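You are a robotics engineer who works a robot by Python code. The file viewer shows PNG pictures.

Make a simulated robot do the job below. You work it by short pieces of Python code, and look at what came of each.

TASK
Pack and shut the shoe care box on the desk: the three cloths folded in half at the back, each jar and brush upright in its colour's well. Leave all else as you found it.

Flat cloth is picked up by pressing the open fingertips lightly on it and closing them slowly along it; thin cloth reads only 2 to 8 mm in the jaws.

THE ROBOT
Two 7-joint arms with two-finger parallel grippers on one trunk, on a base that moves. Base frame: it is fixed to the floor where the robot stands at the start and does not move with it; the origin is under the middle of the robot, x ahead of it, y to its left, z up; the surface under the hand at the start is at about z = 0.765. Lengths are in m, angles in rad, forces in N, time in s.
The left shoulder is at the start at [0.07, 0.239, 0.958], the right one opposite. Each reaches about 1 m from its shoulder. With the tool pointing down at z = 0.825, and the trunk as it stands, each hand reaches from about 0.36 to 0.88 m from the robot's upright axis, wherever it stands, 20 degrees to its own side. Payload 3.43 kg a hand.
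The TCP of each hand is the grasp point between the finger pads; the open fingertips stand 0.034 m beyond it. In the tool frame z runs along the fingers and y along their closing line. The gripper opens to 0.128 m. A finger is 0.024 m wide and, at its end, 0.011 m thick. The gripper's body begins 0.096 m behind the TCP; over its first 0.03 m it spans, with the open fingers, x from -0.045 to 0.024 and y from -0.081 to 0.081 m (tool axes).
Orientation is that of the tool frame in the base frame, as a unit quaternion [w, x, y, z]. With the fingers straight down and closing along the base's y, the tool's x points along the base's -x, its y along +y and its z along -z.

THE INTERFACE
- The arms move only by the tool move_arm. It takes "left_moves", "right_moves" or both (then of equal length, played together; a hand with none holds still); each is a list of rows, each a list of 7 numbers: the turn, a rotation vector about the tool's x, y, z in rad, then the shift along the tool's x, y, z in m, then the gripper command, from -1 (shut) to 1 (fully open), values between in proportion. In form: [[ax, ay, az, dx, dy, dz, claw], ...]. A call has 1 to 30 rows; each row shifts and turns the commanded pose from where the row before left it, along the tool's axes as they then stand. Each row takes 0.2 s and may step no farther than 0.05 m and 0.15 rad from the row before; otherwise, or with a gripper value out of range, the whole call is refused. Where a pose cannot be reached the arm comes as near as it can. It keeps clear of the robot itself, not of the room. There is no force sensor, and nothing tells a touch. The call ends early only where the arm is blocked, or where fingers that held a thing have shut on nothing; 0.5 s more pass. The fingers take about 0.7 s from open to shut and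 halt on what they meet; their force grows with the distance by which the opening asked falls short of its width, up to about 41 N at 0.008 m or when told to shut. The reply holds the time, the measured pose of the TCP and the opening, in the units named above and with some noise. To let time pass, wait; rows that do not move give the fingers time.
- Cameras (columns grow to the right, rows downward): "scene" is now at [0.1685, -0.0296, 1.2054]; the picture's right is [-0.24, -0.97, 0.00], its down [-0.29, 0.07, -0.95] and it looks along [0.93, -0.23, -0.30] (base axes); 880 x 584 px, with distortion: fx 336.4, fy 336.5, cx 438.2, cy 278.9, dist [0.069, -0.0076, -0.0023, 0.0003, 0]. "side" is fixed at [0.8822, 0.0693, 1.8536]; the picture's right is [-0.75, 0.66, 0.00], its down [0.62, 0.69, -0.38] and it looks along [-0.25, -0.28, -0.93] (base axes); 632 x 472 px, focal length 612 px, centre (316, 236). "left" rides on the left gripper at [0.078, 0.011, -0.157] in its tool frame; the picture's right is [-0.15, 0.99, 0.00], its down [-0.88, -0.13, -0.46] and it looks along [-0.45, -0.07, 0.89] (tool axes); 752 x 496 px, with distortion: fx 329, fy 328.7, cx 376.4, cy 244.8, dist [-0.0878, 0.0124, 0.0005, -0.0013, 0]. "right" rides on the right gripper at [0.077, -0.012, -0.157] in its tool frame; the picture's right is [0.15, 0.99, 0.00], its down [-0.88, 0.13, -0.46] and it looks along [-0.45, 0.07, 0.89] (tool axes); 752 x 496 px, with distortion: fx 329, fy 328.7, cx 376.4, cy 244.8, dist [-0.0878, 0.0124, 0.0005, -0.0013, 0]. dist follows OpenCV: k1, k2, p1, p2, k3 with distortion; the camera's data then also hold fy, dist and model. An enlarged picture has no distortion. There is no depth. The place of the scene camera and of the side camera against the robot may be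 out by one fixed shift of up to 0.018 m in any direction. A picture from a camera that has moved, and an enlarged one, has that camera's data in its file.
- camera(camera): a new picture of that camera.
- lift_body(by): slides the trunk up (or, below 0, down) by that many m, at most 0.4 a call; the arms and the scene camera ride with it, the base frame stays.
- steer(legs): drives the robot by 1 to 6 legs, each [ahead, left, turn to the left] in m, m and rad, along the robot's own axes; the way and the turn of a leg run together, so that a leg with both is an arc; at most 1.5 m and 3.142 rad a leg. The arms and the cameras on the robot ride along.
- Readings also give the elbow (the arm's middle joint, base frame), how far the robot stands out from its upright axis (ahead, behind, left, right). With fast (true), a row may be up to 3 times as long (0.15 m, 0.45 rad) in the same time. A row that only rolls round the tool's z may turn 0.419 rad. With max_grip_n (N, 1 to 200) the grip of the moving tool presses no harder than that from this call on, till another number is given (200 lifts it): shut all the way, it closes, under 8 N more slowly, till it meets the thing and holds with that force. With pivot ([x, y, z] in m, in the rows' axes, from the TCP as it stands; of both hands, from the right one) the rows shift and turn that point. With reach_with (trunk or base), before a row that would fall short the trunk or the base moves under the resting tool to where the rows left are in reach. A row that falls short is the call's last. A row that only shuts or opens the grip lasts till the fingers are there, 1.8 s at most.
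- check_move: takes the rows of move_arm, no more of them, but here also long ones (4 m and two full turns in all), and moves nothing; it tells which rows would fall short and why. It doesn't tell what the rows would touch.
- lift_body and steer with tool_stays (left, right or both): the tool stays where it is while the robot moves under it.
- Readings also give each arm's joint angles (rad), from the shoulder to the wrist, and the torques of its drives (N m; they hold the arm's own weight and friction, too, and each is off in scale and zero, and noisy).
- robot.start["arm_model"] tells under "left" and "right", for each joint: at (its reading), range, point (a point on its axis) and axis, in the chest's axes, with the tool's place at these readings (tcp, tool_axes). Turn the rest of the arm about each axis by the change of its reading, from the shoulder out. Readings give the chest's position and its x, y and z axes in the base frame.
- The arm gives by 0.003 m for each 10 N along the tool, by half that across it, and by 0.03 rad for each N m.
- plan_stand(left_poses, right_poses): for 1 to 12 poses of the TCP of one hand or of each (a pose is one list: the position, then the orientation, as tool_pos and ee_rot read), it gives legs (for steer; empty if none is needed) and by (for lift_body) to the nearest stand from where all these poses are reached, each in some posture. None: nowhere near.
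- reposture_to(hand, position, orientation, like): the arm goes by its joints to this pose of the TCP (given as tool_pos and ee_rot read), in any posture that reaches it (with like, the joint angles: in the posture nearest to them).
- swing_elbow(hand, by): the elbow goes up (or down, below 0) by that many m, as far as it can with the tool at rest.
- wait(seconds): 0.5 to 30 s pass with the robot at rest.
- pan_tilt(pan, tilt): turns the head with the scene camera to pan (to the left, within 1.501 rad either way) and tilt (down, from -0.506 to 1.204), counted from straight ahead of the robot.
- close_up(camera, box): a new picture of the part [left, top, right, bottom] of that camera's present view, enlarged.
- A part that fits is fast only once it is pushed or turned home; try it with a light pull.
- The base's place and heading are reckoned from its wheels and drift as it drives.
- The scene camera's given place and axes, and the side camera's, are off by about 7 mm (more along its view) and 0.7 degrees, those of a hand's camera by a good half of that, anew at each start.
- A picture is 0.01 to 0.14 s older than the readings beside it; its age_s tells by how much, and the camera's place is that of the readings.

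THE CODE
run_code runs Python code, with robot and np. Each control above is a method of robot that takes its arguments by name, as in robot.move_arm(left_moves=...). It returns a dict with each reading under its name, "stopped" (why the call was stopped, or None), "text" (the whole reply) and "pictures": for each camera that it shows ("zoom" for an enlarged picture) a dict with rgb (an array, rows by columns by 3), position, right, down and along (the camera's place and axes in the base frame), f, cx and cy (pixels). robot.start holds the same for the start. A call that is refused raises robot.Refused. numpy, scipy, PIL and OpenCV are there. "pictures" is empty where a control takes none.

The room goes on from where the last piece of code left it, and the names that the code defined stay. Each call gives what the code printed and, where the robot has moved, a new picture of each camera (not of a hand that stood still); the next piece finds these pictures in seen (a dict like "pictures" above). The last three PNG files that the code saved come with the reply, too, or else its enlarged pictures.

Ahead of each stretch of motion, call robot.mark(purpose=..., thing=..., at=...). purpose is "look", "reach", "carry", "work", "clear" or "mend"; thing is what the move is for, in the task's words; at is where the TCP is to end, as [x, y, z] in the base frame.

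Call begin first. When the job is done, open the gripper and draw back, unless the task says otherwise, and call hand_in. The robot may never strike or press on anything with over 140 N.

Request:
begin()

```text
The code runs in /workdir/runs/start0.
clock: 0.0
left_tool_pos: [0.5066, 0.1286, 1.1176]
left_ee_rot: [-0.001, 0.0, 1.0, 0.0]
left_width: 0.128
left_joint angles: [2.545, 0.438, -1.944, 1.541, -0.721, 1.714, -2.147]
left_joint torques: [22.18, -2.07, 5.08, -6.08, 0.1, 0.16, 0.04]
left_elbow: [0.305, 0.394, 1.282]
right_tool_pos: [0.44, -0.2823, 1.1845]
right_ee_rot: [-0.001, 0.0, 1.0, 0.0]
right_width: 0.128
right_joint angles: [2.817, 0.665, -2.14, 1.56, -0.667, 1.904, -2.374]
right_joint torques: [14.73, -9.49, 5.78, -5.7, 0.06, 0.06, -0.03]
right_elbow: [0.2, -0.482, 1.287]
trunk travel left (down, up): [-0.438, 0.502]
robot x, y, heading: [-0.0013, 0.0005, -0.002]
stands out: [0.56, 0.3, 0.48, 0.57]
chest position: [0.003, -0.0005, 0.9572]
chest axes: [[1.0, 0.0, -0.0031], [0.0, 1.0, 0.0005], [0.0031, -0.0005, 1.0]]
head pan, tilt: [-0.246, 0.302]
at 0 s; pictures: scene, right, left, side
```

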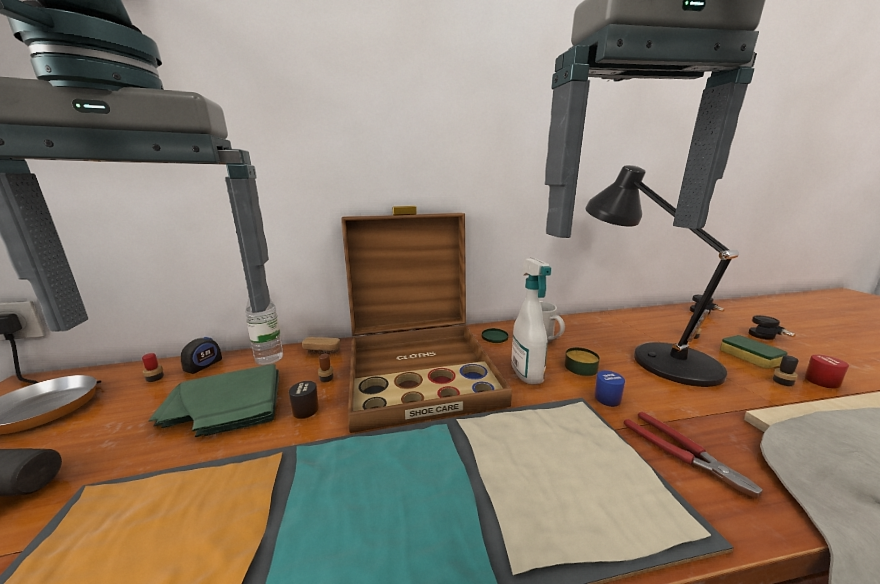

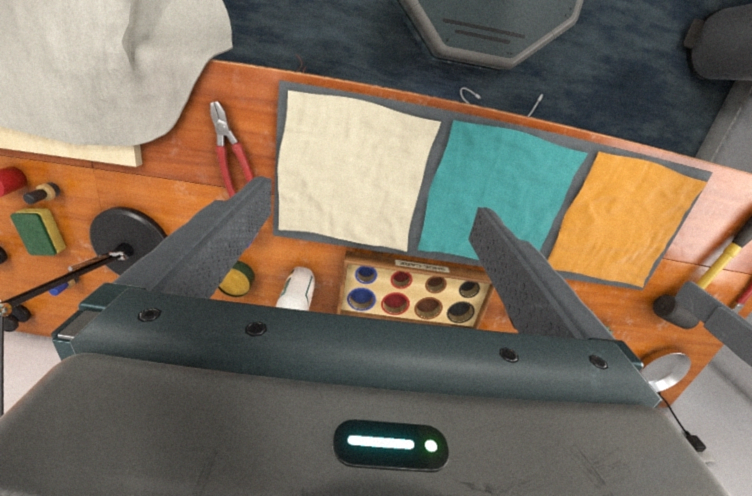

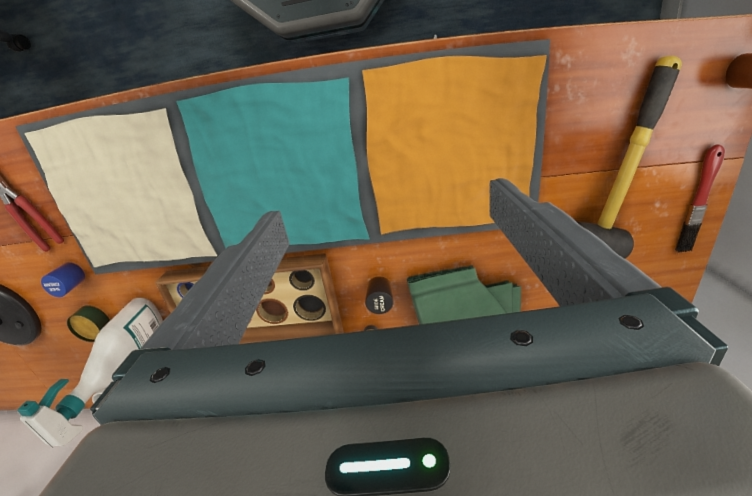

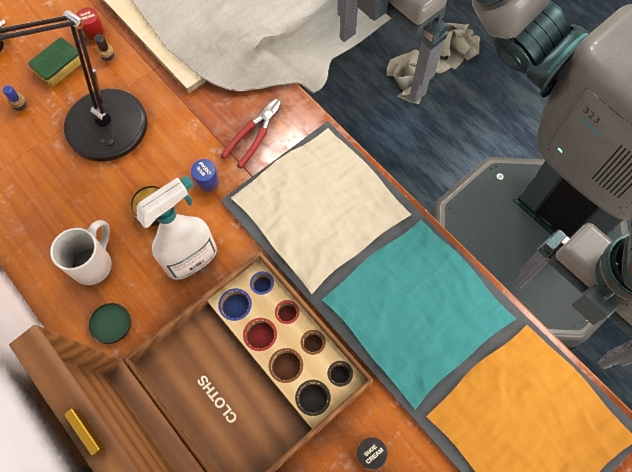

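```python
import numpy as np, cv2
from PIL import Image
print(robot.start.keys())
for k,v in robot.start['pictures'].items():
    print(k,{a:(b if a!='rgb' else b.shape) for a,b in v.items()})
print(robot.start['arm_model'])
r=robot.close_up(camera='scene',box=[300,180,540,440]); 
Image.fromarray(r['pictures']['zoom']['rgb']).save('z1.png'); print(r['text'])
r=robot.close_up(camera='scene',box=[110,280,370,450]); 
Image.fromarray(r['pictures']['zoom']['rgb']).save('z2.png')
r=robot.close_up(camera='scene',box=[560,260,880,470]); 
Image.fromarray(r['pictures']['zoom']['rgb']).save('z3.png')
print({a:(b if a!='rgb' else b.shape) for a,b in r['pictures']['zoom'].items()})
```

```text
dict_keys(['stopped', 'text', 'clock', 'left_tool_pos', 'left_ee_rot', 'left_width', 'left_joint angles', 'left_joint torques', 'left_elbow', 'right_tool_pos', 'right_ee_rot', 'right_width', 'right_joint angles', 'right_joint torques', 'right_elbow', 'trunk travel left (down, up)', 'robot x, y, heading', 'stands out', 'chest position', 'chest axes', 'head pan, tilt', 'pictures', 'arm_model'])
scene {'position': array([ 0.1685, -0.0296,  1.2054]), 'right': array([-2.444e-01, -9.697e-01,  2.000e-04]), 'down': array([-0.2911,  0.0731, -0.9539]), 'along': array([ 0.925 , -0.2332, -0.3001]), 'f': 336.4, 'cx': 438.2, 'cy': 278.9, 'fy': 336.5, 'dist': array([ 0.069 , -0.0076, -0.0023,  0.0003,  0.    ]), 'model': 'radial', 'age_s': 0.049, 'rgb': (584, 880, 3)}
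right {'position': array([ 0.3632, -0.2941,  1.3415]), 'right': array([-0.1477,  0.9891,  0.0022]), 'down': array([0.8813, 0.1306, 0.4541]), 'along': array([ 0.4488,  0.0689, -0.891 ]), 'f': 329.0, 'cx': 376.4, 'cy': 244.8, 'fy': 328.7, 'dist': array([-0.0878,  0.0124,  0.0005, -0.0013,  0.    ]), 'model': 'radial', 'age_s': 0.035, 'rgb': (496, 752, 3)}
left {'position': array([0.4303, 0.1398, 1.2743]), 'right': array([1.449e-01, 9.894e-01, 6.000e-04]), 'down': array([ 0.8814, -0.1294,  0.4544]), 'along': array([ 0.4495, -0.0653, -0.8908]), 'f': 329.0, 'cx': 376.4, 'cy': 244.8, 'fy': 328.7, 'dist': array([-0.0878,  0.0124,  0.0005, -0.0013,  0.    ]), 'model': 'radial', 'age_s': 0.027, 'rgb': (496, 752, 3)}
side {'position': array([0.8822, 0.0693, 1.8536]), 'right': array([-0.7475,  0.6643,  0.    ]), 'down': array([ 0.6155,  0.6925, -0.3763]), 'along': array([-0.25  , -0.2813, -0.9265]), 'f': 612.4, 'cx': 316.0, 'cy': 236.0, 'age_s': 0.045, 'rgb': (472, 632, 3)}
{'left': {'at': [2.54434, 0.43878, -1.9436, 1.54043, -0.72012, 1.71479, -2.14658], 'range': [[-1.15192, 2.96706], [-0.40143, 2.56563], [-2.56563, 2.56563], [0.03491, 2.51327], [-2.86234, 2.86234], [-2.00713, 2.00713], [-3.00197, 3.00197]], 'point': [[0.067, 0.1638, 0.0005], [0.067, 0.24, 0.0004], [0.1322, 0.2946, 0.0968], [0.3012, 0.3946, 0.3258], [0.3752, 0.3199, 0.3659], [0.4985, 0.13, 0.3996], [0.4988, 0.13, 0.3446]], 'axis': [[0.0, -1.0, 0.0005], [-0.8286, 0.0003, 0.5598], [-0.5068, -0.4252, -0.7499], [0.6851, 0.3294, -0.6497], [-0.5385, 0.8297, -0.1471], [0.8385, 0.5448, 0.0034], [-0.0048, 0.0012, 1.0]], 'slides': [False, False, False, False, False, False, False], 'tcp': [0.4996, 0.1297, 0.1636], 'tool_axes': [[-1.0, -0.0005, -0.0048], [-0.0005, 1.0, -0.0012], [0.0048, -0.0012, -1.0]]}, 'right': {'at': [2.81696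, 0.66549, -2.13942, 1.56085, -0.66724, 1.90503, -2.3733], 'range': [[-1.15192, 2.96706], [-0.40143, 2.56563], [-2.56563, 2.56563], [0.03491, 2.51327], [-2.86234, 2.86234], [-2.00713, 2.00713], [-3.00197, 3.00197]], 'point': [[0.067, -0.1628, 0.0007], [0.067, -0.2389, 0.0007], [0.099, -0.3182, 0.0966], [0.1956, -0.4817, 0.3311], [0.2765, -0.4313, 0.3909], [0.4316, -0.2809, 0.4666], [0.4318, -0.281, 0.4116]], 'axis': [[0.0, -1.0, 0.0005], [0.9487, -0.0002, -0.3161], [0.2486, -0.6171, 0.7466], [-0.6944, 0.4239, 0.5816], [0.6778, 0.6568, 0.3306], [-0.6951, 0.7189, -0.0031], [0.0041, -0.0003, -1.0]], 'slides': [False, False, False, False, False, False, False], 'tcp': [0.4326, -0.281, 0.2306], 'tool_axes': [[-1.0, -0.0003, -0.0041], [-0.0003, 1.0, -0.0003], [0.0041, -0.0003, -1.0]]}}
2.26 times; it has an f, cx and cy of its own
{'position': array([ 0.1685, -0.0296,  1.2054]), 'right': array([-2.444e-01, -9.697e-01,  2.000e-04]), 'down': array([-0.2911,  0.0731, -0.9539]), 'along': array([ 0.925 , -0.2332, -0.3001]), 'f': 951.7, 'cx': -303.4, 'cy': 52.6, 'age_s': 0.049, 'rgb': (580, 880, 3)}
at 0 s; pictures: z1.png, z2.png, z3.png
```

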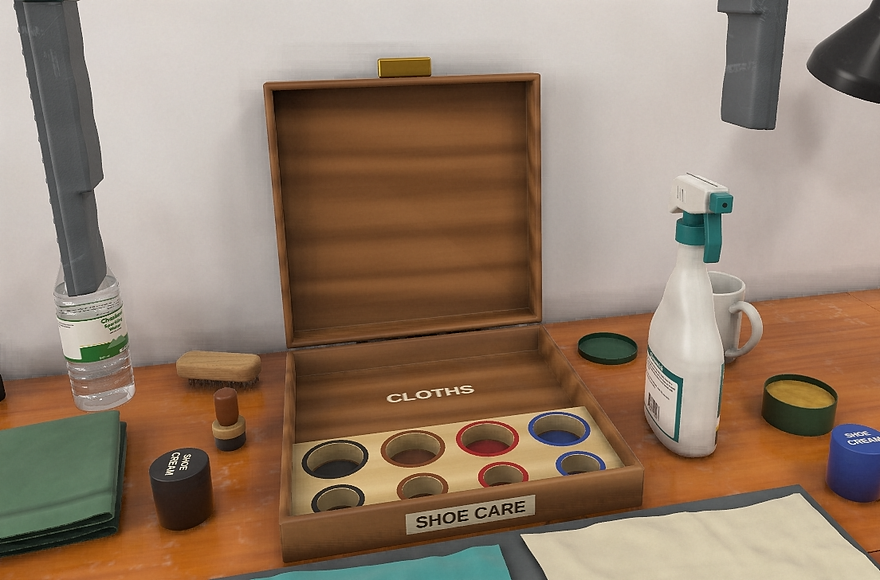

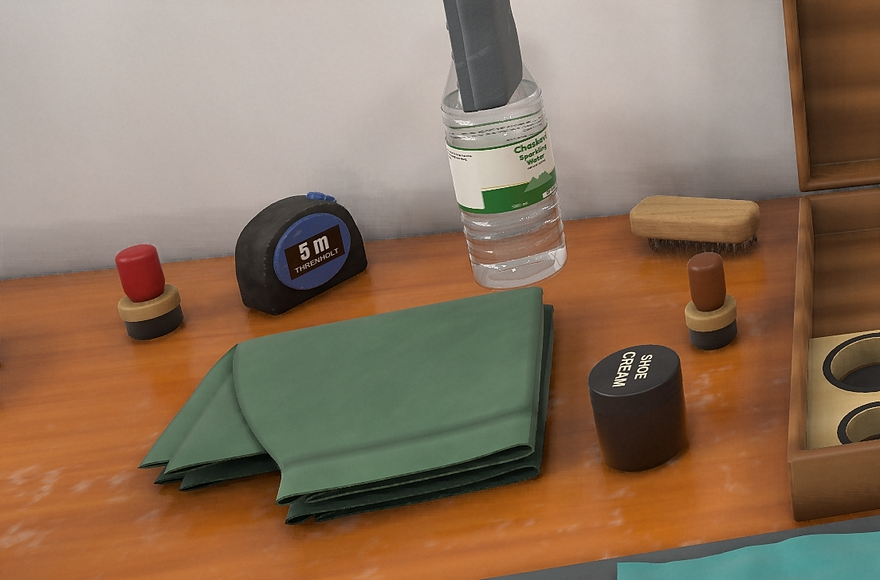

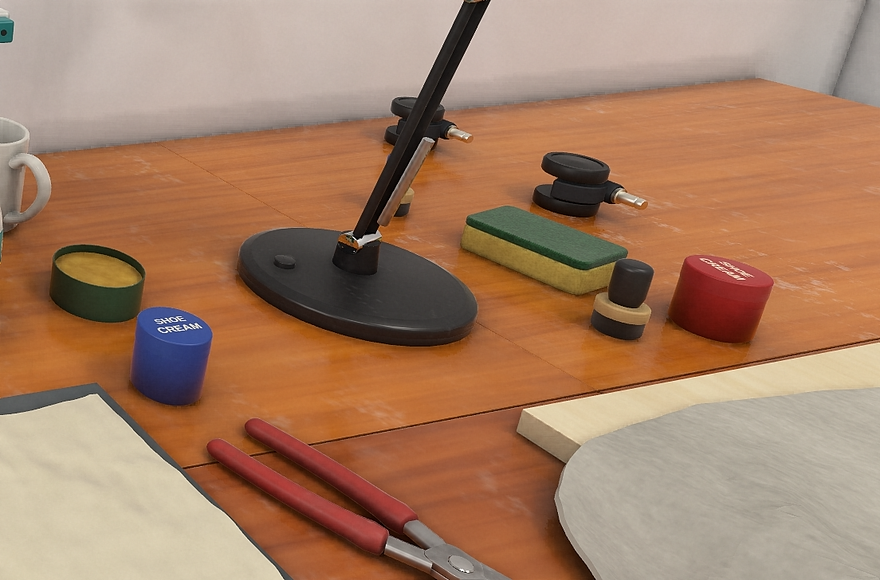

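```python
def zoom(cam,box,name):
    r=robot.close_up(camera=cam,box=box); p=r['pictures']['zoom']
    Image.fromarray(p['rgb']).save(name); return p
S0=robot.start['pictures']
a=zoom('left',[560,0,752,270],'z1.png')
b=zoom('side',[0,0,240,200],'z2.png')
c=zoom('side',[120,230,400,472],'z3.png')
```

```text
at 0 s; pictures: z1.png, z2.png, z3.png
```

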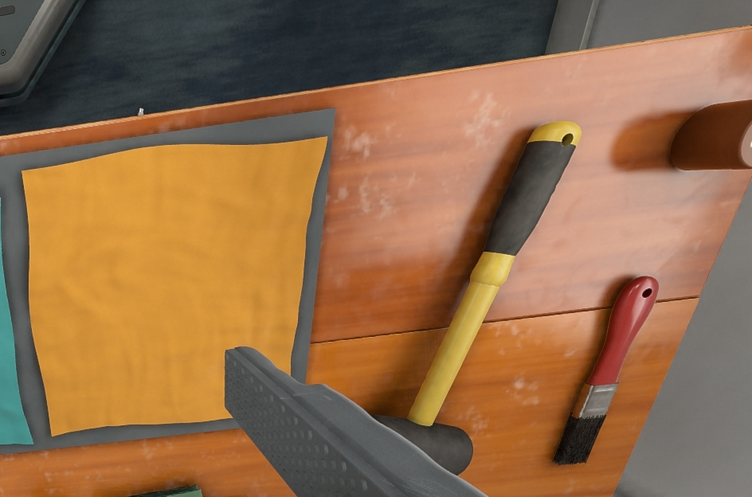

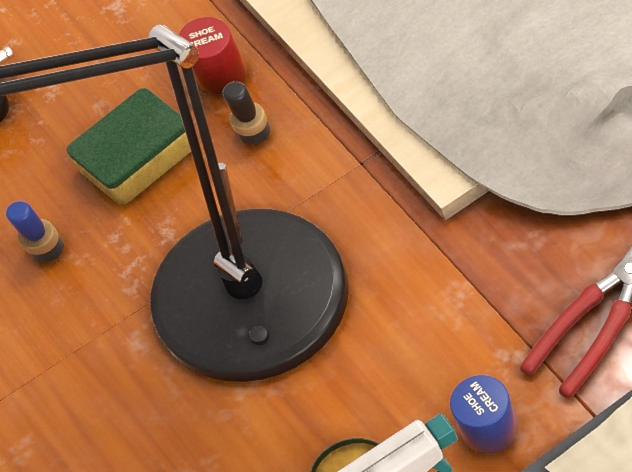

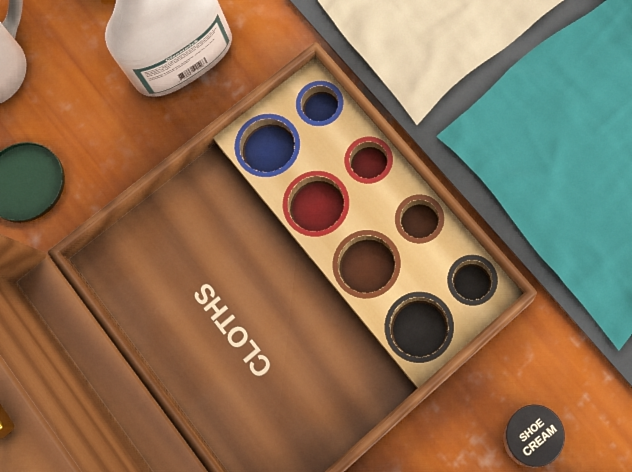

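```python
def Kd(p):
    K=np.array([[p['f'],0,p['cx']],[0,p.get('fy',p['f']),p['cy']],[0,0,1.]])
    return K,np.array(p.get('dist',np.zeros(5)),float)
def Rc(p):
    R=np.array([p['right'],p['down'],p['along']],float)
    u,s,vt=np.linalg.svd(R); return u@vt
def ray(p,u,v):
    K,d=Kd(p)
    x=cv2.undistortPointsIter(np.array([[[u,v]]],float),K,d,None,None,(cv2.TERM_CRITERIA_COUNT|cv2.TERM_CRITERIA_EPS,50,1e-9))[0,0]
    r=Rc(p).T@np.array([x[0],x[1],1.]); return np.array(p['position'],float),r/np.linalg.norm(r)
def onz(p,u,v,z):
    o,r=ray(p,u,v); return o+r*(z-o[2])/r[2]
def proj(p,P):
    P=np.atleast_2d(np.array(P,float)); K,d=Kd(p)
    c=(P-np.array(p['position']))@Rc(p).T
    uv,_=cv2.projectPoints(c,np.zeros(3),np.zeros(3),K,d); return uv[:,0]
def tri(*obs):
    A=np.zeros((3,3));b=np.zeros(3);rs=[]
    for p,u,v in obs:
        o,r=ray(p,u,v);M=np.eye(3)-np.outer(r,r);A+=M;b+=M@o;rs.append((o,M))
    X=np.linalg.solve(A,b); return X,[round(float(np.linalg.norm(M@(X-o))),4) for o,M in rs]
np.set_printoptions(precision=4,suppress=True,linewidth=160)
robot.mark(purpose='look',thing='jars and brushes on the desk',at=[0.5066,0.1286,1.1176])
r=robot.pan_tilt(pan=0.55,tilt=0.65)
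print(r['text'])
```

```text
clock: 1.5
left_tool_pos: [0.5068, 0.1282, 1.1178]
left_ee_rot: [-0.001, 0.0, 1.0, 0.0]
left_width: 0.128
left_joint angles: [2.543, 0.436, -1.944, 1.538, -0.719, 1.716, -2.147]
left_joint torques: [22.33, -1.89, 4.89, -5.92, 0.08, 0.16, 0.05]
left_elbow: [0.306, 0.393, 1.282]
right_tool_pos: [0.4403, -0.2827, 1.1846]
right_ee_rot: [-0.002, 0.0, 1.0, 0.001]
right_width: 0.128
right_joint angles: [2.815, 0.665, -2.14, 1.559, -0.667, 1.906, -2.374]
right_joint torques: [14.26, -10.08, 5.7, -5.09, 0.01, 0.03, -0.07]
right_elbow: [0.2, -0.482, 1.287]
trunk travel left (down, up): [-0.438, 0.502]
robot x, y, heading: [-0.0013, 0.0005, -0.002]
stands out: [0.56, 0.3, 0.48, 0.57]
chest position: [0.003, -0.0005, 0.9572]
chest axes: [[1.0, 0.0, -0.0031], [0.0, 1.0, 0.0005], [0.0031, -0.0005, 1.0]]
head pan, tilt: [0.548, 0.651]
at 2 s; pictures: scene, side
```

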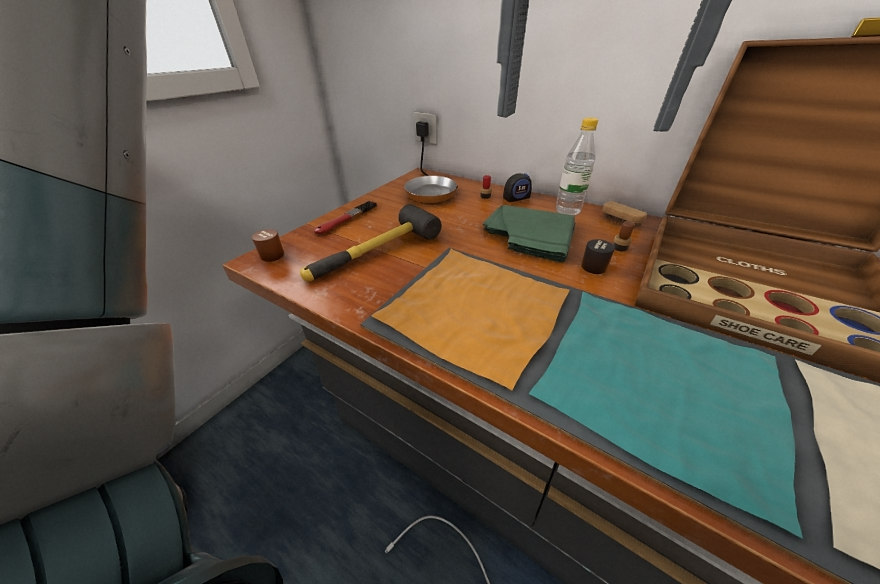

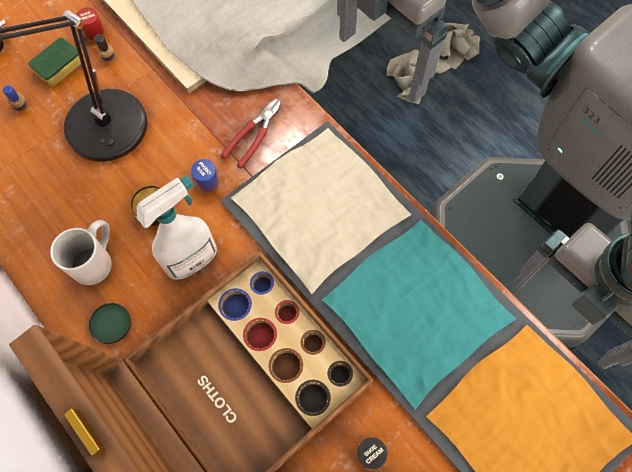

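```python
S1=dict(seen)
zbj=zoom('scene',[220,190,370,290],'z1.png')
zrb=zoom('scene',[440,150,660,296],'z2.png')
zc=zoom('scene',[340,220,880,578],'z3.png')
for n,pts in dict(orange=[(450,249),(570,289),(513,389),(371,316)],teal=[(583,292),(776,356),(801,538),(530,394)]).items():
    print(n,[onz(S1['scene'],u,v,0.768) for u,v in pts])
for n,pts in dict(cream=[(230,197),(327,128),(412,214),(315,293)],teal=[(323,300),(420,220),(516,318),(419,409)],orange=[(427,417),(526,325)]).items():
    print('side',n,[onz(S0['side'],u,v,0.768) for u,v in pts])
for n,pts in dict(cream=[(288,90),(440,122),(407,252),(278,229)],teal=[(453,121),(587,153),(540,250),(418,250)],orange=[(599,152),(705,181),(643,287),(549,268)]).items():
    print('right',n,[onz(S0['right'],u,v,0.768) for u,v in pts])
for n,pts in dict(cream=[(24,133),(166,108),(216,256),(94,267)],teal=[(178,101),(349,78),(369,238)],orange=[(363,70),(546,55),(381,234)]).items():
    print('left',n,[onz(S0['left'],u,v,0.768) for u,v in pts])
```

```text
orange [array([0.695 , 0.3621, 0.768 ]), array([0.6893, 0.103 , 0.768 ]), array([0.4321, 0.1131, 0.768 ]), array([0.4412, 0.3712, 0.768 ])]
teal [array([0.6926, 0.0809, 0.768 ]), array([ 0.6834, -0.1796,  0.768 ]), array([ 0.4247, -0.1671,  0.768 ]), array([0.4368, 0.0912, 0.768 ])]
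side cream [array([ 0.6606, -0.4343,  0.768 ]), array([ 0.4127, -0.4248,  0.768 ]), array([ 0.4193, -0.1709,  0.768 ]), array([ 0.666 , -0.1767,  0.768 ])]
side teal [array([ 0.6639, -0.157 ,  0.768 ]), array([ 0.4168, -0.1516,  0.768 ]), array([0.4247, 0.1009, 0.768 ]), array([0.6701, 0.0967, 0.768 ])]
side orange [array([0.6693, 0.1151, 0.768 ]), array([0.421 , 0.1215, 0.768 ])]
right cream [array([ 0.3959, -0.4317,  0.768 ]), array([ 0.409 , -0.1787,  0.768 ]), array([ 0.6591, -0.1874,  0.768 ]), array([ 0.646 , -0.4418,  0.768 ])]
right teal [array([ 0.4039, -0.1575,  0.768 ]), array([0.4145, 0.0956, 0.768 ]), array([0.6152, 0.0795, 0.768 ]), array([ 0.6515, -0.1667,  0.768 ])]
right orange [array([0.4087, 0.1176, 0.768 ]), array([0.4191, 0.365 , 0.768 ]), array([0.6692, 0.3593, 0.768 ]), array([0.6529, 0.1152, 0.768 ])]
left cream [array([ 0.4022, -0.4297,  0.768 ]), array([ 0.4144, -0.1731,  0.768 ]), array([ 0.6663, -0.185 ,  0.768 ]), array([ 0.6544, -0.4376,  0.768 ])]
left teal [array([ 0.4085, -0.1509,  0.768 ]), array([0.4209, 0.1029, 0.768 ]), array([0.6711, 0.0921, 0.768 ])]
left orange [array([0.4136, 0.124 , 0.768 ]), array([0.4258, 0.3802, 0.768 ]), array([0.6666, 0.1134, 0.768 ])]
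at 2 s; pictures: z1.png, z2.png, z3.png
```

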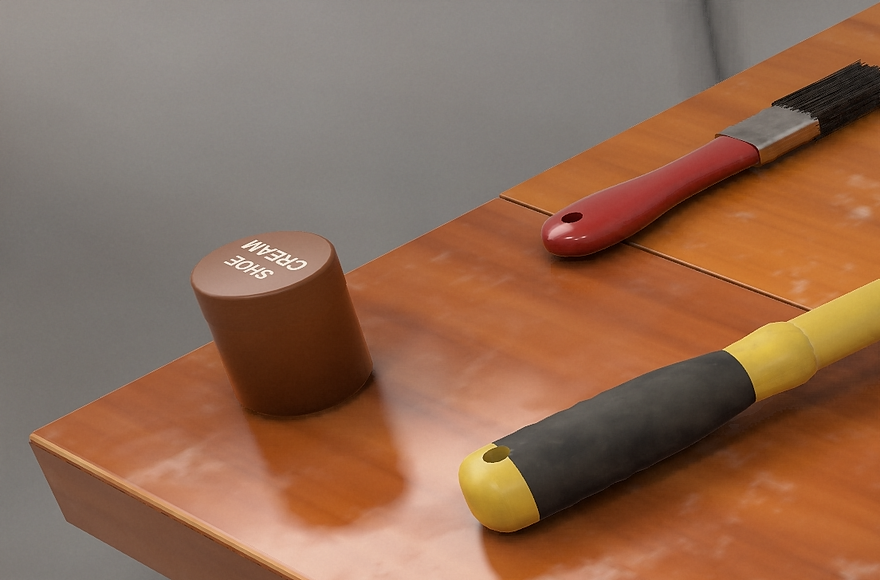

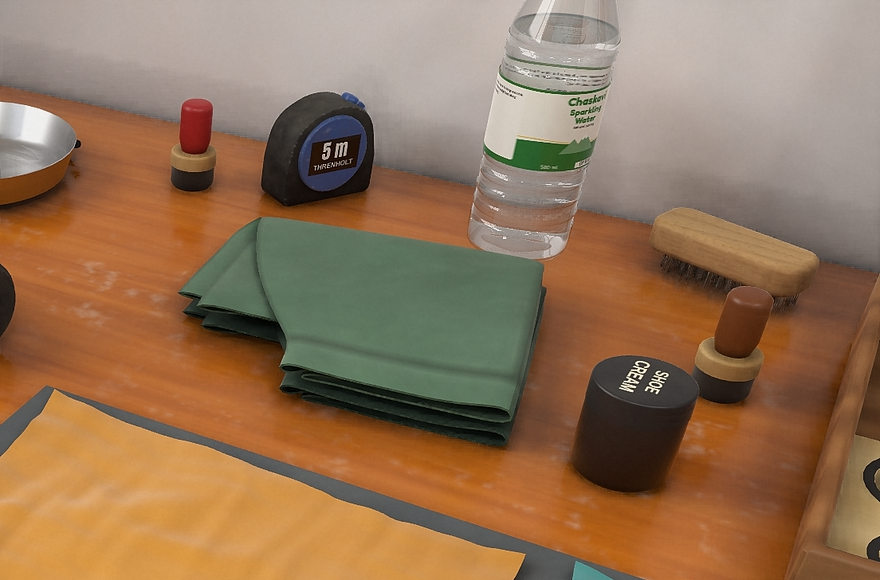

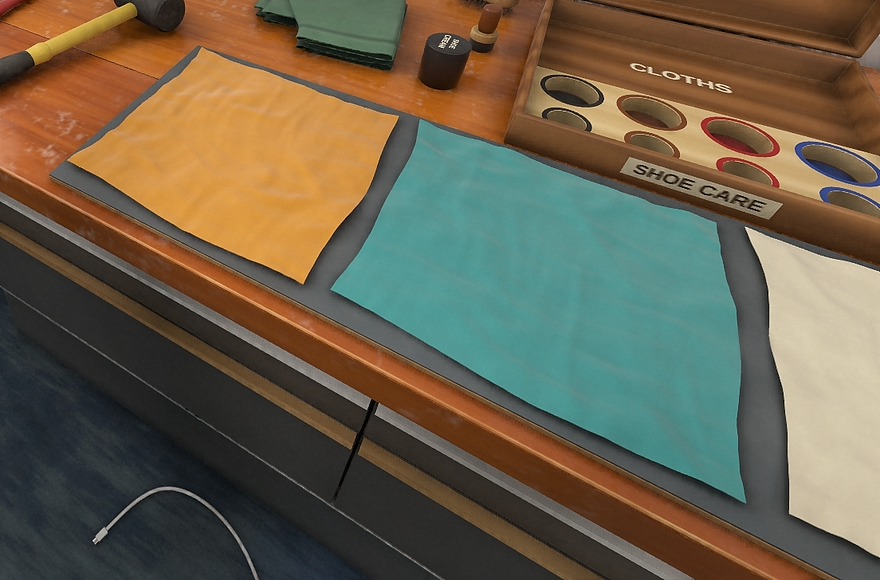

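```python
zs1box=zoom('scene',[620,190,880,362],'s1box.png')
robot.mark(purpose='look',thing='shoe care box',at=[0.5066,0.1286,1.1176])
r=robot.pan_tilt(pan=-0.2,tilt=0.55)
S2=dict(seen) if False else r['pictures']
print(S2.keys())
```

```text
dict_keys([])
at 3 s; pictures: scene, side, s1box.png
```

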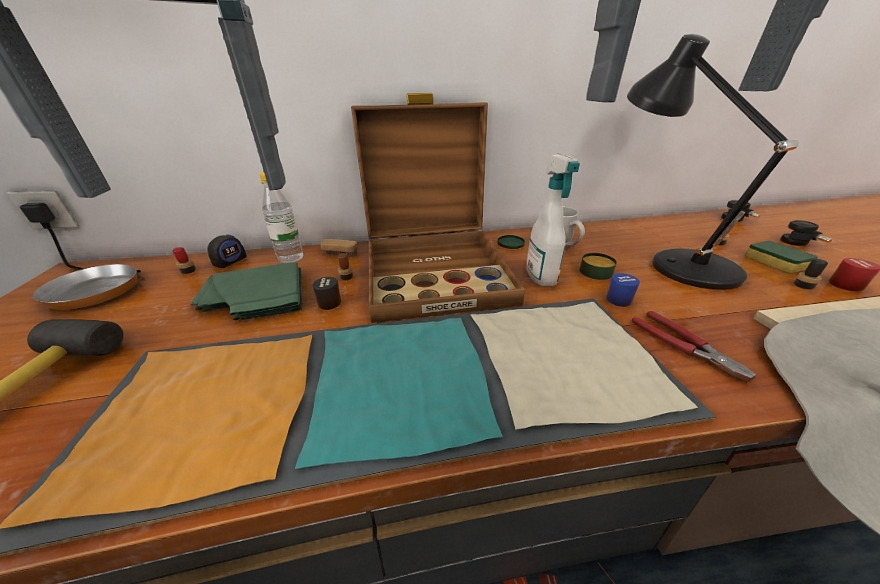

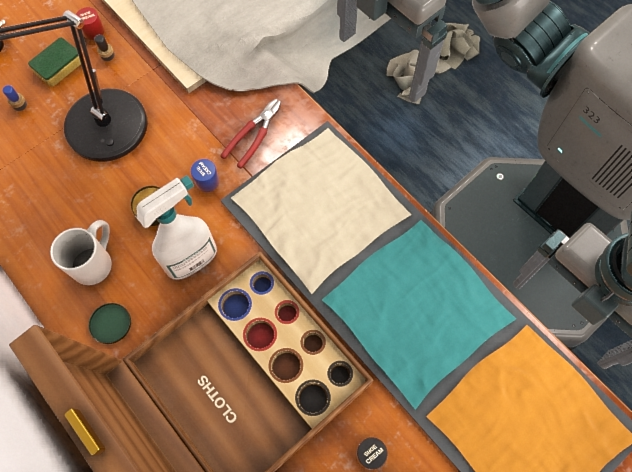

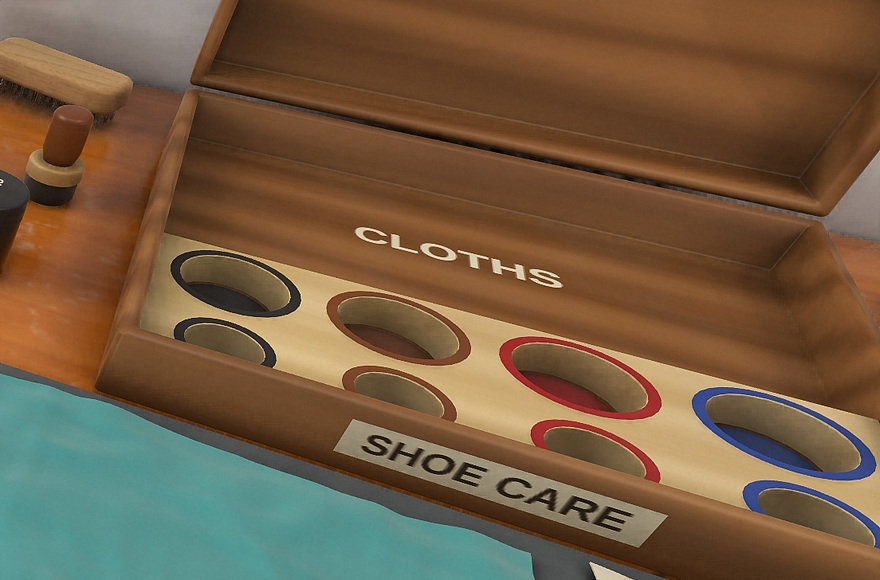

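```python
S2=dict(seen)
zA=zoom('scene',[350,210,540,335],'z1.png')
zB=zoom('right',[325,240,505,335],'z2.png')
zC=zoom('left',[150,235,400,345],'z3.png')
print(zA['rgb'].shape,zB['rgb'].shape,zC['rgb'].shape)
```

```text
(580, 880, 3) (497, 752, 3) (497, 752, 3)
at 3 s; pictures: z1.png, z2.png, z3.png
```

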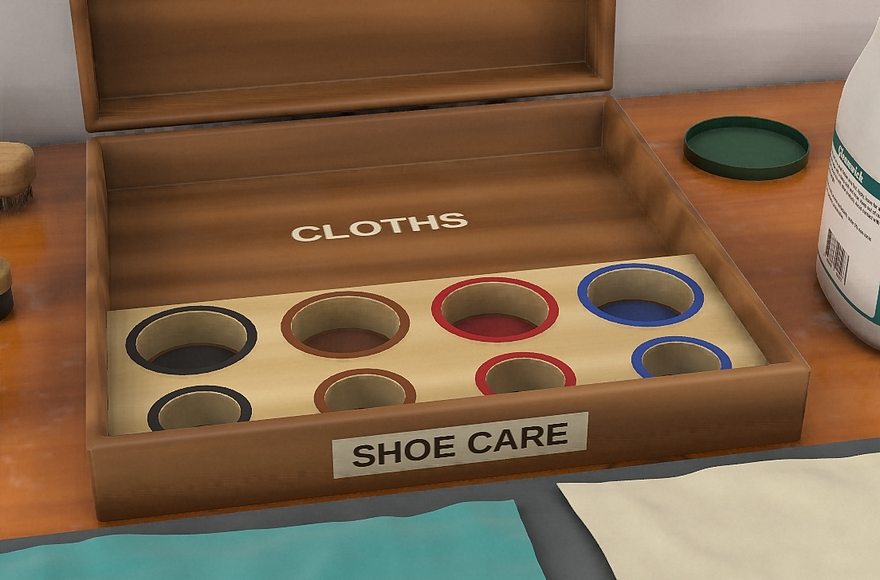

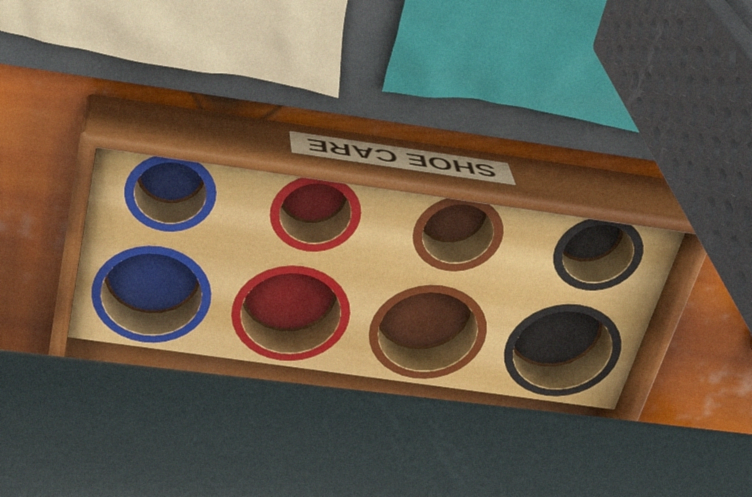

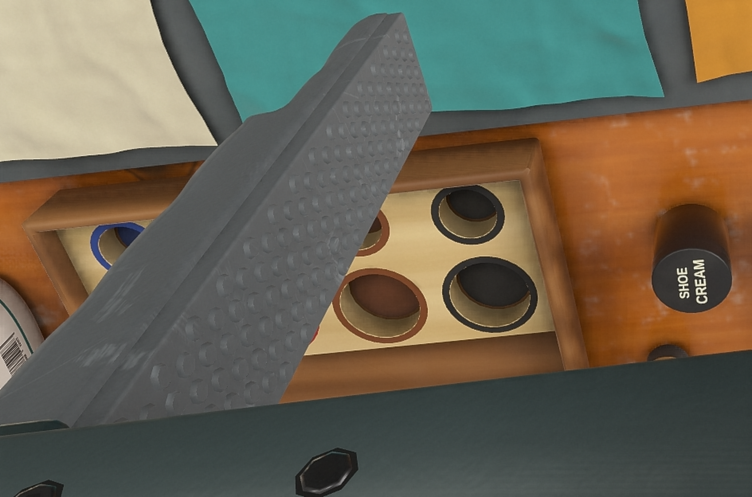

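```python
SIZE={'scene':(880,584),'side':(632,472),'left':(752,496),'right':(752,496)}
def zoomat(cam,P,pic,k=6.0):
    W,H=SIZE[cam]; u,v=proj(pic,P)[0]
    w,h=W/k,H/k
    l=min(max(u-w/2,0),W-w); t=min(max(v-h/2,0),H-h)
    if not(0<=u<W and 0<=v<H): return None
    return robot.close_up(camera=cam,box=[int(l),int(t),int(l+w),int(t+h)])['pictures']['zoom']
def planepts(p,uv,z):
    K,d=Kd(p)
    x=cv2.undistortPointsIter(np.array(uv,float).reshape(-1,1,2),K,d,None,None,(cv2.TERM_CRITERIA_COUNT|cv2.TERM_CRITERIA_EPS,30,1e-9))[:,0]
    r=np.c_[x,np.ones(len(x))]@Rc(p); o=np.array(p['position'])
    return o+r*((z-o[2])/r[:,2])[:,None]
def clothmask(rgb,col):
    hsv=cv2.cvtColor(cv2.GaussianBlur(rgb,(0,0),0.8),cv2.COLOR_RGB2HSV).astype(int);h,s,v=hsv[...,0],hsv[...,1],hsv[...,2]
    if col=='teal': m=(h>75)&(h<98)&(s>100)&(v>80)
    if col=='orange': m=(h>=14)&(h<25)&(s>130)&(v>135)
    if col=='cream': m=(h>=14)&(h<35)&(s>15)&(s<85)&(v>135)
    return cv2.morphologyEx(m.astype(np.uint8),cv2.MORPH_OPEN,np.ones((2,2),np.uint8))
C0={'cream':{'nr':(0.402,-0.43),'nl':(0.414,-0.173),'fl':(0.666,-0.183),'fr':(0.654,-0.438)},
    'teal':{'nr':(0.409,-0.152),'nl':(0.421,0.101),'fl':(0.671,0.092),'fr':(0.66,-0.162)},
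    'orange':{'nr':(0.414,0.122),'nl':(0.426,0.376),'fl':(0.676,0.366),'fr':(0.667,0.113)}}
DIR={'nr':(-1,-1),'nl':(-1,1),'fl':(1,1),'fr':(1,-1)}
cur={'scene':S2['scene'],'side':S2['side'],'left':S0['left'],'right':S0['right']}
OBS=[];tiles=[]
for cam in cur:
    row=[]
    for col in C0:
        for cn,xy in C0[col].items():
            P=np.array([*xy,0.768]); z=zoomat(cam,P,cur[cam]); tile=np.zeros((100,100,3),np.uint8)
            if z is not None:
                m=clothmask(z['rgb'],col); n,lab,st,_=cv2.connectedComponentsWithStats(m)
                if n>1:
                    inner=P-np.array([*DIR[cn],0])*0.035; iu,iv=proj(z,inner)[0]
                    iu=int(np.clip(iu,0,m.shape[1]-1));iv=int(np.clip(iv,0,m.shape[0]-1))
                    li=lab[iv,iu] or 1+np.argmax(st[1:,4])
                    vs,us=np.nonzero(lab==li); Q=planepts(z,np.c_[us,vs],0.768)
                    sc=Q[:,:2]@np.array(DIR[cn]); sc[np.linalg.norm(Q-P,axis=1)>0.04]=-9
                    i=np.argmax(sc); u,v=us[i],vs[i]
                    OBS.append((cam,col+cn,{k:w for k,w in z.items() if k!='rgb'},float(u),float(v)))
                    im=np.pad(z['rgb'],((50,50),(50,50),(0,0))); tile=im[v:v+100,u:u+100].copy(); cv2.circle(tile,(50,50),3,(255,0,0),1)
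            row.append(tile)
    tiles.append(np.hstack(row))
Image.fromarray(np.vstack(tiles)).save('m.png')
for o in OBS: print(o[0],o[1],onz(o[2],o[3],o[4],0.768))
```

```text
scene creamnr [ 0.4065 -0.441   0.768 ]
scene creamnl [ 0.419  -0.1801  0.768 ]
scene creamfl [ 0.671  -0.1906  0.768 ]
scene creamfr [ 0.6623 -0.4507  0.768 ]
scene tealnr [ 0.4126 -0.1589  0.768 ]
scene tealnl [0.4247 0.0978 0.768 ]
scene tealfl [0.6762 0.0858 0.768 ]
scene tealfr [ 0.664  -0.1511  0.768 ]
scene orangenr [0.4176 0.1185 0.768 ]
scene orangefl [0.6817 0.361  0.768 ]
scene orangefr [0.6698 0.1076 0.768 ]
side creamnr [ 0.4104 -0.4228  0.768 ]
side creamnl [ 0.4215 -0.1706  0.768 ]
side creamfl [ 0.6718 -0.179   0.768 ]
side creamfr [ 0.6606 -0.4312  0.768 ]
side tealnr [ 0.4151 -0.1497  0.768 ]
side tealnl [0.4259 0.1019 0.768 ]
side tealfl [0.6754 0.0931 0.768 ]
side tealfr [ 0.6649 -0.1582  0.768 ]
side orangenr [0.4192 0.1231 0.768 ]
side orangefr [0.6697 0.1147 0.768 ]
left creamnr [ 0.4027 -0.4288  0.768 ]
left creamnl [ 0.4147 -0.174   0.768 ]
left creamfl [ 0.6672 -0.1823  0.768 ]
left creamfr [ 0.6551 -0.4379  0.768 ]
left tealnr [ 0.4085 -0.1532  0.768 ]
left tealnl [0.4205 0.1022 0.768 ]
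left tealfl [0.6738 0.0923 0.768 ]
left tealfr [ 0.6534 -0.1611  0.768 ]
left orangenr [0.414  0.1233 0.768 ]
left orangenl [0.4264 0.381  0.768 ]
left orangefl [0.5834 0.2596 0.768 ]
left orangefr [0.6674 0.1139 0.768 ]
right creamnr [ 0.3963 -0.4312  0.768 ]
right creamnl [ 0.4087 -0.1769  0.768 ]
right creamfl [ 0.6583 -0.1875  0.768 ]
right creamfr [ 0.6473 -0.4404  0.768 ]
right tealnr [ 0.4026 -0.1561  0.768 ]
right tealnl [0.4152 0.0966 0.768 ]
right tealfl [0.5824 0.0055 0.768 ]
right tealfr [ 0.6511 -0.1664  0.768 ]
right orangenr [0.4086 0.117  0.768 ]
right orangenl [0.4208 0.3715 0.768 ]
right orangefl [0.6701 0.3594 0.768 ]
right orangefr [0.6373 0.107  0.768 ]
at 3 s; pictures: m.png
```

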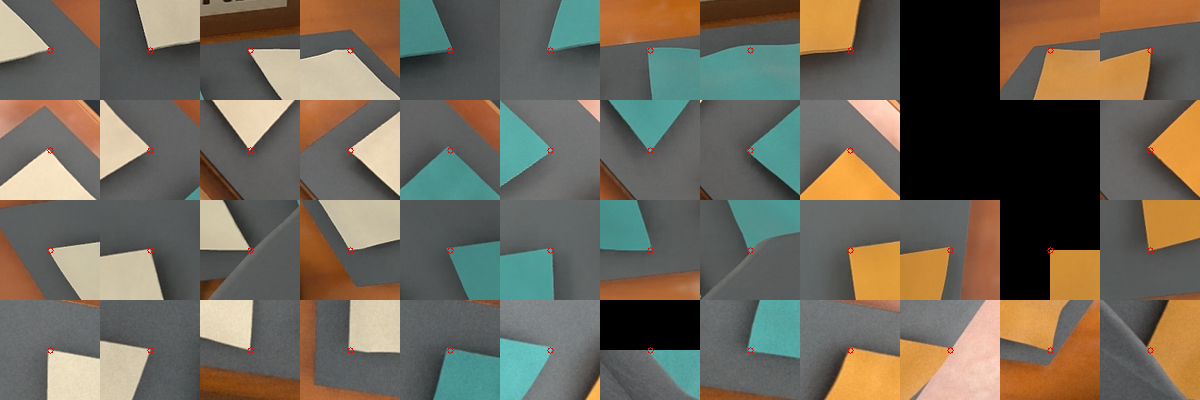

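```python
from scipy.spatial.transform import Rotation as Rot
def q2R(q): return Rot.from_quat([q[1],q[2],q[3],q[0]]).as_matrix()
def R2q(R):
    q=Rot.from_matrix(R).as_quat(); return [float(q[3]),float(q[0]),float(q[1]),float(q[2])]
st=r
POSE={h:(np.array(r[h+'_tool_pos']),q2R(r[h+'_ee_rot'])) for h in ('left','right')}
tiles=[];FT=[]
def tilefor(cam,P,pts,sz=240):
    z=zoomat(cam,P,cur[cam])
    if z is None: return None,np.zeros((sz,sz,3),np.uint8),None
    u,v=proj(z,P)[0].round().astype(int); im=z['rgb'].copy()
    for a,b in proj(z,pts): cv2.circle(im,(int(round(a)),int(round(b))),2,(255,0,0),-1)
    im=np.pad(im,((sz,sz),(sz,sz),(0,0))); h=sz//2
    return z,im[v+sz-h:v+sz+h,u+sz-h:u+sz+h].copy(),(u-h,v-h)
rows=[]
for cams in (('left','right'),('scene','scene'),('side','side')):
    row=[]
    for cam,h in zip(cams,('left','right')):
        p,R=POSE[h]
        for s in (-1,1):
            pts=[p+R@np.array([x,s*y,0.034]) for x in(-0.012,0.012) for y in (0.064,0.075)]
            z,t,off=tilefor(cam,np.mean(pts,0),pts); row.append(t); FT.append((cam,h,s,z,off))
    rows.append(np.hstack(row))
Image.fromarray(np.vstack(rows)).save('m.png')
zg=zoom('side',[480,150,632,330],'z2.png')
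```

```text
at 3 s; pictures: m.png, z2.png
```

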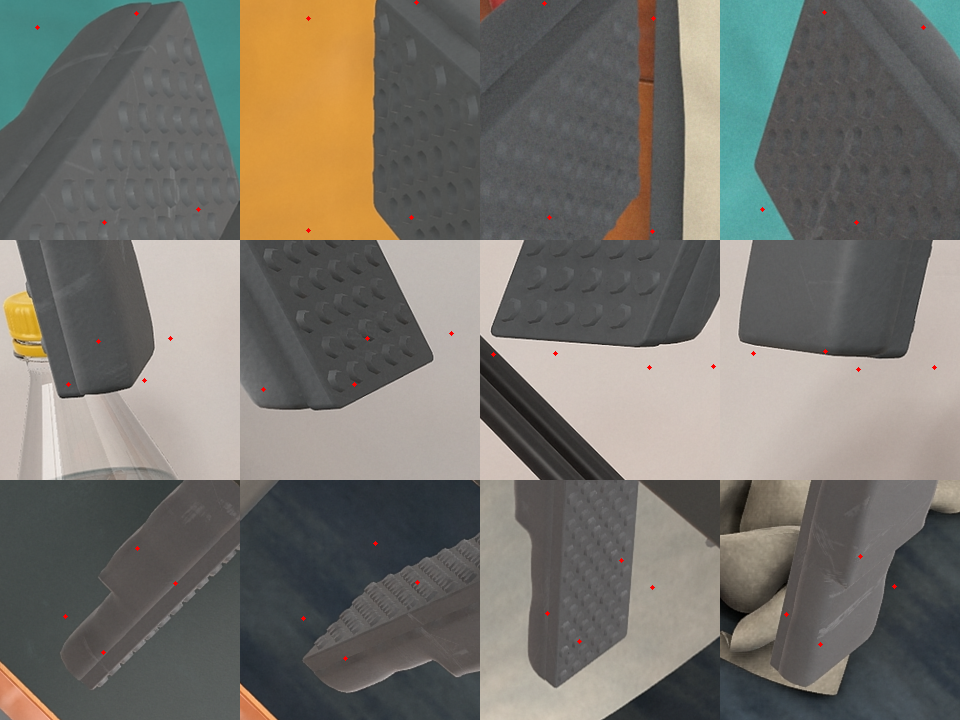

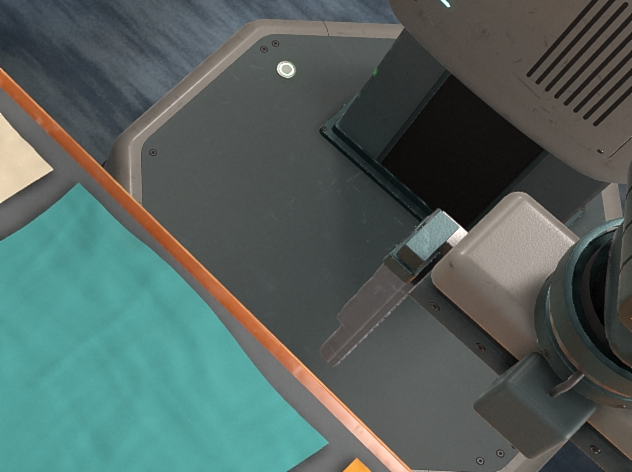

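```python
row=[];FT2=[]
for h in ('left','right'):
    p,R=POSE[h]
    for s in (-1,1):
        pts=[p+R@np.array([x,s*0.064,0.034]) for x in(-0.012,0.012)]
        z,t,off=tilefor(h,np.mean(pts,0),pts,sz=400); row.append(t); FT2.append((h,h,s,z,off))
Image.fromarray(np.vstack([np.hstack(row[:2]),np.hstack(row[2:])])).save('m.png')
```

```text
at 3 s; pictures: m.png
```

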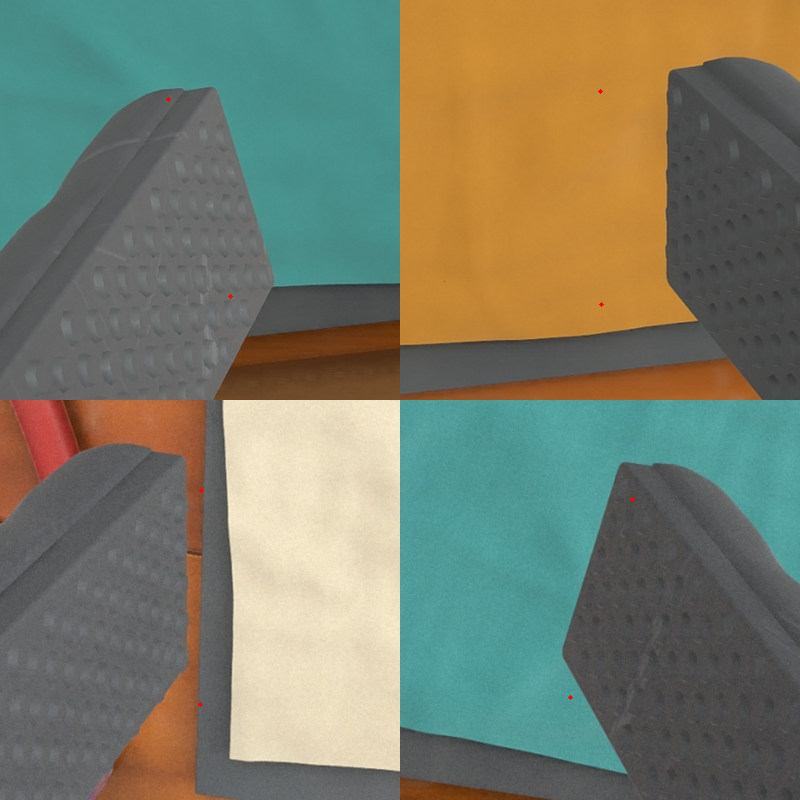

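```python
from scipy.optimize import least_squares
def meta(z): return {k:w for k,w in z.items() if k!='rgb'}
bad={('scene','tealfr'),('left','tealfr'),('left','orangefl'),('right','tealfl'),('right','orangefr'),('scene','creamfr'),('scene','orangefl')}
OB=[o for o in OBS if (o[0],o[1]) not in bad]
def add(cam,z,d):
    for n,(u,v) in d.items(): OB.append((cam,n,meta(z),u,v))
add('scene',zA,dict(bk=(191,339),bn=(345,323),br=(495,309),bb=(641,294),trayR=(694,254),trayL=(107,310),lab1=(332,439),lab2=(588,411),lab3=(587,449),lab4=(333,479),topFR=(809,366),topBR=(614,96),topFL=(87,442)))
add('side',c,dict(bb=(267,145),br=(316,204),bn=(366,264),bk=(419,327),sb=(319,103),sr=(368,159),sn=(419,218),sk=(472,279),trayR=(215,139),trayL=(417,388),topFR=(318,43),topFL=(537,295),topBR=(47,251),jk=(535,436)))
add('right',zB,dict(sb=(170,193),sr=(315,213),sn=(458,233),sk=(598,252),bb=(151,293),br=(291,312),bn=(427,331),bk=(562,349),trayR=(67,337),trayL=(616,408),lab3=(289,131),lab4=(508,163),lab1=(516,185),lab2=(292,153)))
add('left',zC,dict(sk=(468,213),bk=(490,294),bn=(380,306),trayL=(555,331),jk=(692,280)))
add('scene',zs1box,dict(lab1=(352,419),lab2=(668,516),lab3=(639,547),lab4=(332,452)))
add('scene',zc,dict(tealnl=(330,289),tealnr=(746,503),orangenr=(304,284),creamnr_=(0,0),creamnl=(789,515),creamfl=(744,226),tealfl=(421,120),orangefr=(399,116),orangenl=(68,161)))
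OB=[o for o in OB if o[1]!='creamnr_']
FIX=[]
def addfix(cam,h,s,z,off,x,uv):
    p,R=POSE[h]; FIX.append((cam,p+R@np.array([x,s*0.064,0.034]),meta(z),off[0]+uv[0],off[1]+uv[1]))
for f,(a_,b_) in zip(FT2,[((215,87),(274,284)),((269,70),(267,280)),((185,55),(188,265)),((222,62),(162,253))]):
    addfix(*f,0.012,a_); addfix(*f,-0.012,b_)
addfix(*FT[4],0.012,(59,157)); addfix(*FT[5],0.012,(100,166)); addfix(*FT[5],-0.012,(193,119))
addfix(*FT[6],-0.012,(11,95)); addfix(*FT[6],0.012,(166,106)); addfix(*FT[7],0.012,(186,116))
addfix(*FT[8],-0.012,(96,209)); addfix(*FT[9],-0.012,(62,179)); addfix(*FT[10],-0.012,(78,208)); addfix(*FT[10],0.012,(147,156)); addfix(*FT[11],-0.012,(52,189))
CAMS=['scene','side','left','right']
CAL={k:np.zeros(9) for k in CAMS}
def corr(cam,p,cal=None):
    x=(cal or CAL)[cam]; R=Rc(p); q=dict(p)
    q['position']=np.array(p['position'])+R.T@x[3:6]+x[6:9]
    R2=Rot.from_rotvec(x[:3]).as_matrix().T@R
    q['right'],q['down'],q['along']=R2; return q
def BA(OB,FIX,extra=None,verbose=True):
    global CAL
    names=sorted({o[1] for o in OB}); names=[n for n in names if sum(o[1]==n for o in OB)>=2]
    ob=[o for o in OB if o[1] in names]
    X0=np.array([tri(*[(corr(o[0],o[2]),o[3],o[4]) for o in ob if o[1]==n])[0] for n in names])
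    def pre(o):
        p=o[2]; oo,rr=ray(p,o[3],o[4]); R=Rc(p); rc=R@rr; return CAMS.index(o[0]),oo,R,rc
    P1=[pre(o) for o in ob]+[pre(o) for o in FIX]
    ci=np.array([a[0] for a in P1]);O=np.array([a[1] for a in P1]);RR=np.array([a[2] for a in P1]);RC=np.array([a[3] for a in P1])
    pi=np.array([names.index(o[1]) for o in ob]); XF=np.array([o[1] for o in FIX]).reshape(-1,3)
    sig=np.array([[0.007]*3+[0.005,0.005,0.008]+[0.008]*3]*2+[[0.005]*3+[0.003,0.003,0.004]+[0.0005]*3]*2)
    def f(x,raw=False):
        cal=x[:36].reshape(4,9); X=x[36:].reshape(-1,3); XX=np.vstack([X[pi],XF])
        dR=Rot.from_rotvec(cal[:,:3]).as_matrix()
        pos=O+np.einsum('nji,nj->ni',RR,cal[ci,3:6])+cal[ci,6:9]
        d=np.einsum('nji,nj->ni',RR,np.einsum('nij,nj->ni',dR[ci],RC))
        v=XX-pos; e=np.cross(d,v); L=np.linalg.norm(v,axis=1)
        if raw: return np.linalg.norm(e,axis=1)
        w=1/np.hypot(0.0004,0.0009*L)
        res=[(e*w[:,None]).ravel(),(cal/sig).ravel()]
        if extra: res.append(np.array(extra(dict(zip(names,X)))))
        return np.concatenate(res)
    s=least_squares(f,np.r_[np.array([CAL[k] for k in CAMS]).ravel(),X0.ravel()],loss='soft_l1',x_scale=0.001)
    CAL={k:s.x[9*i:9*i+9] for i,k in enumerate(CAMS)}; PT=dict(zip(names,s.x[36:].reshape(-1,3)))
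    e=f(s.x,True)
    if verbose:
        for k in CAMS: print(k,CAL[k])
        print('rms mm',1000*np.sqrt(np.mean(e**2)),[(o[0],o[1] if isinstance(o[1],str) else 'fix',round(1000*x,1)) for o,x in zip(ob+FIX,e) if x>0.0015])
    return PT
PT=BA(OB,FIX)
for n,x in PT.items(): print(n,x)
```

```text
scene [ 0.0022 -0.006   0.009  -0.0056 -0.0016  0.0079 -0.0075 -0.0077  0.002 ]
side [ 0.0037 -0.0014  0.009   0.0008 -0.0023  0.0003 -0.0063 -0.0025  0.0018]
left [-0.0016 -0.0072  0.0022 -0.0043  0.0011  0.0026  0.     -0.0001 -0.    ]
right [-0.0101 -0.0005  0.0037  0.0011  0.0021 -0.0009  0.      0.      0.    ]
rms mm 0.617761056608264 [('side', 'trayR', np.float64(2.0)), ('side', 'trayL', np.float64(2.7)), ('scene', 'fix', np.float64(1.6)), ('side', 'fix', np.float64(2.4))]
bb [ 0.7814 -0.2617  0.7898]
bk [ 0.7869 -0.0457  0.7895]
bn [ 0.7854 -0.1177  0.7897]
br [ 0.7834 -0.1894  0.7896]
creamfl [ 0.6639 -0.1861  0.7761]
creamfr [ 0.6505 -0.437   0.778 ]
creamnl [ 0.4152 -0.1757  0.777 ]
creamnr [ 0.4019 -0.4268  0.7774]
jk [0.7767 0.0857 0.8129]
lab1 [ 0.6895 -0.096   0.7941]
lab2 [ 0.6868 -0.2059  0.7942]
lab3 [ 0.6864 -0.2062  0.7746]
lab4 [ 0.6895 -0.0959  0.7735]
orangefr [0.6642 0.106  0.7776]
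orangenl [0.4295 0.368  0.777 ]
orangenr [0.4162 0.1162 0.7769]
sb [ 0.7198 -0.2601  0.7904]
sk [ 0.7248 -0.0443  0.7893]
sn [ 0.7229 -0.1165  0.7904]
sr [ 0.7212 -0.1885  0.7907]
tealfl [0.6701 0.0845 0.7774]
tealfr [ 0.6568 -0.1653  0.7763]
tealnl [0.4226 0.096  0.777 ]
tealnr [ 0.4092 -0.1551  0.7774]
topBR [ 0.9881 -0.3137  0.8011]
topFL [0.6945 0.0032 0.8046]
topFR [ 0.6843 -0.3031  0.8048]
trayL [ 0.8198 -0.0089  0.7918]
trayR [ 0.8142 -0.3006  0.7899]
at 3 s; pictures: none, as the robot has not moved
```

```python
zL=zoom('scene',[335,85,505,245],'z1.png')
zR=zoom('right',[0,150,190,340],'z2.png')
zS=zoom('side',[0,300,230,472],'z3.png')
```

```text
at 3 s; pictures: z1.png, z2.png, z3.png
```

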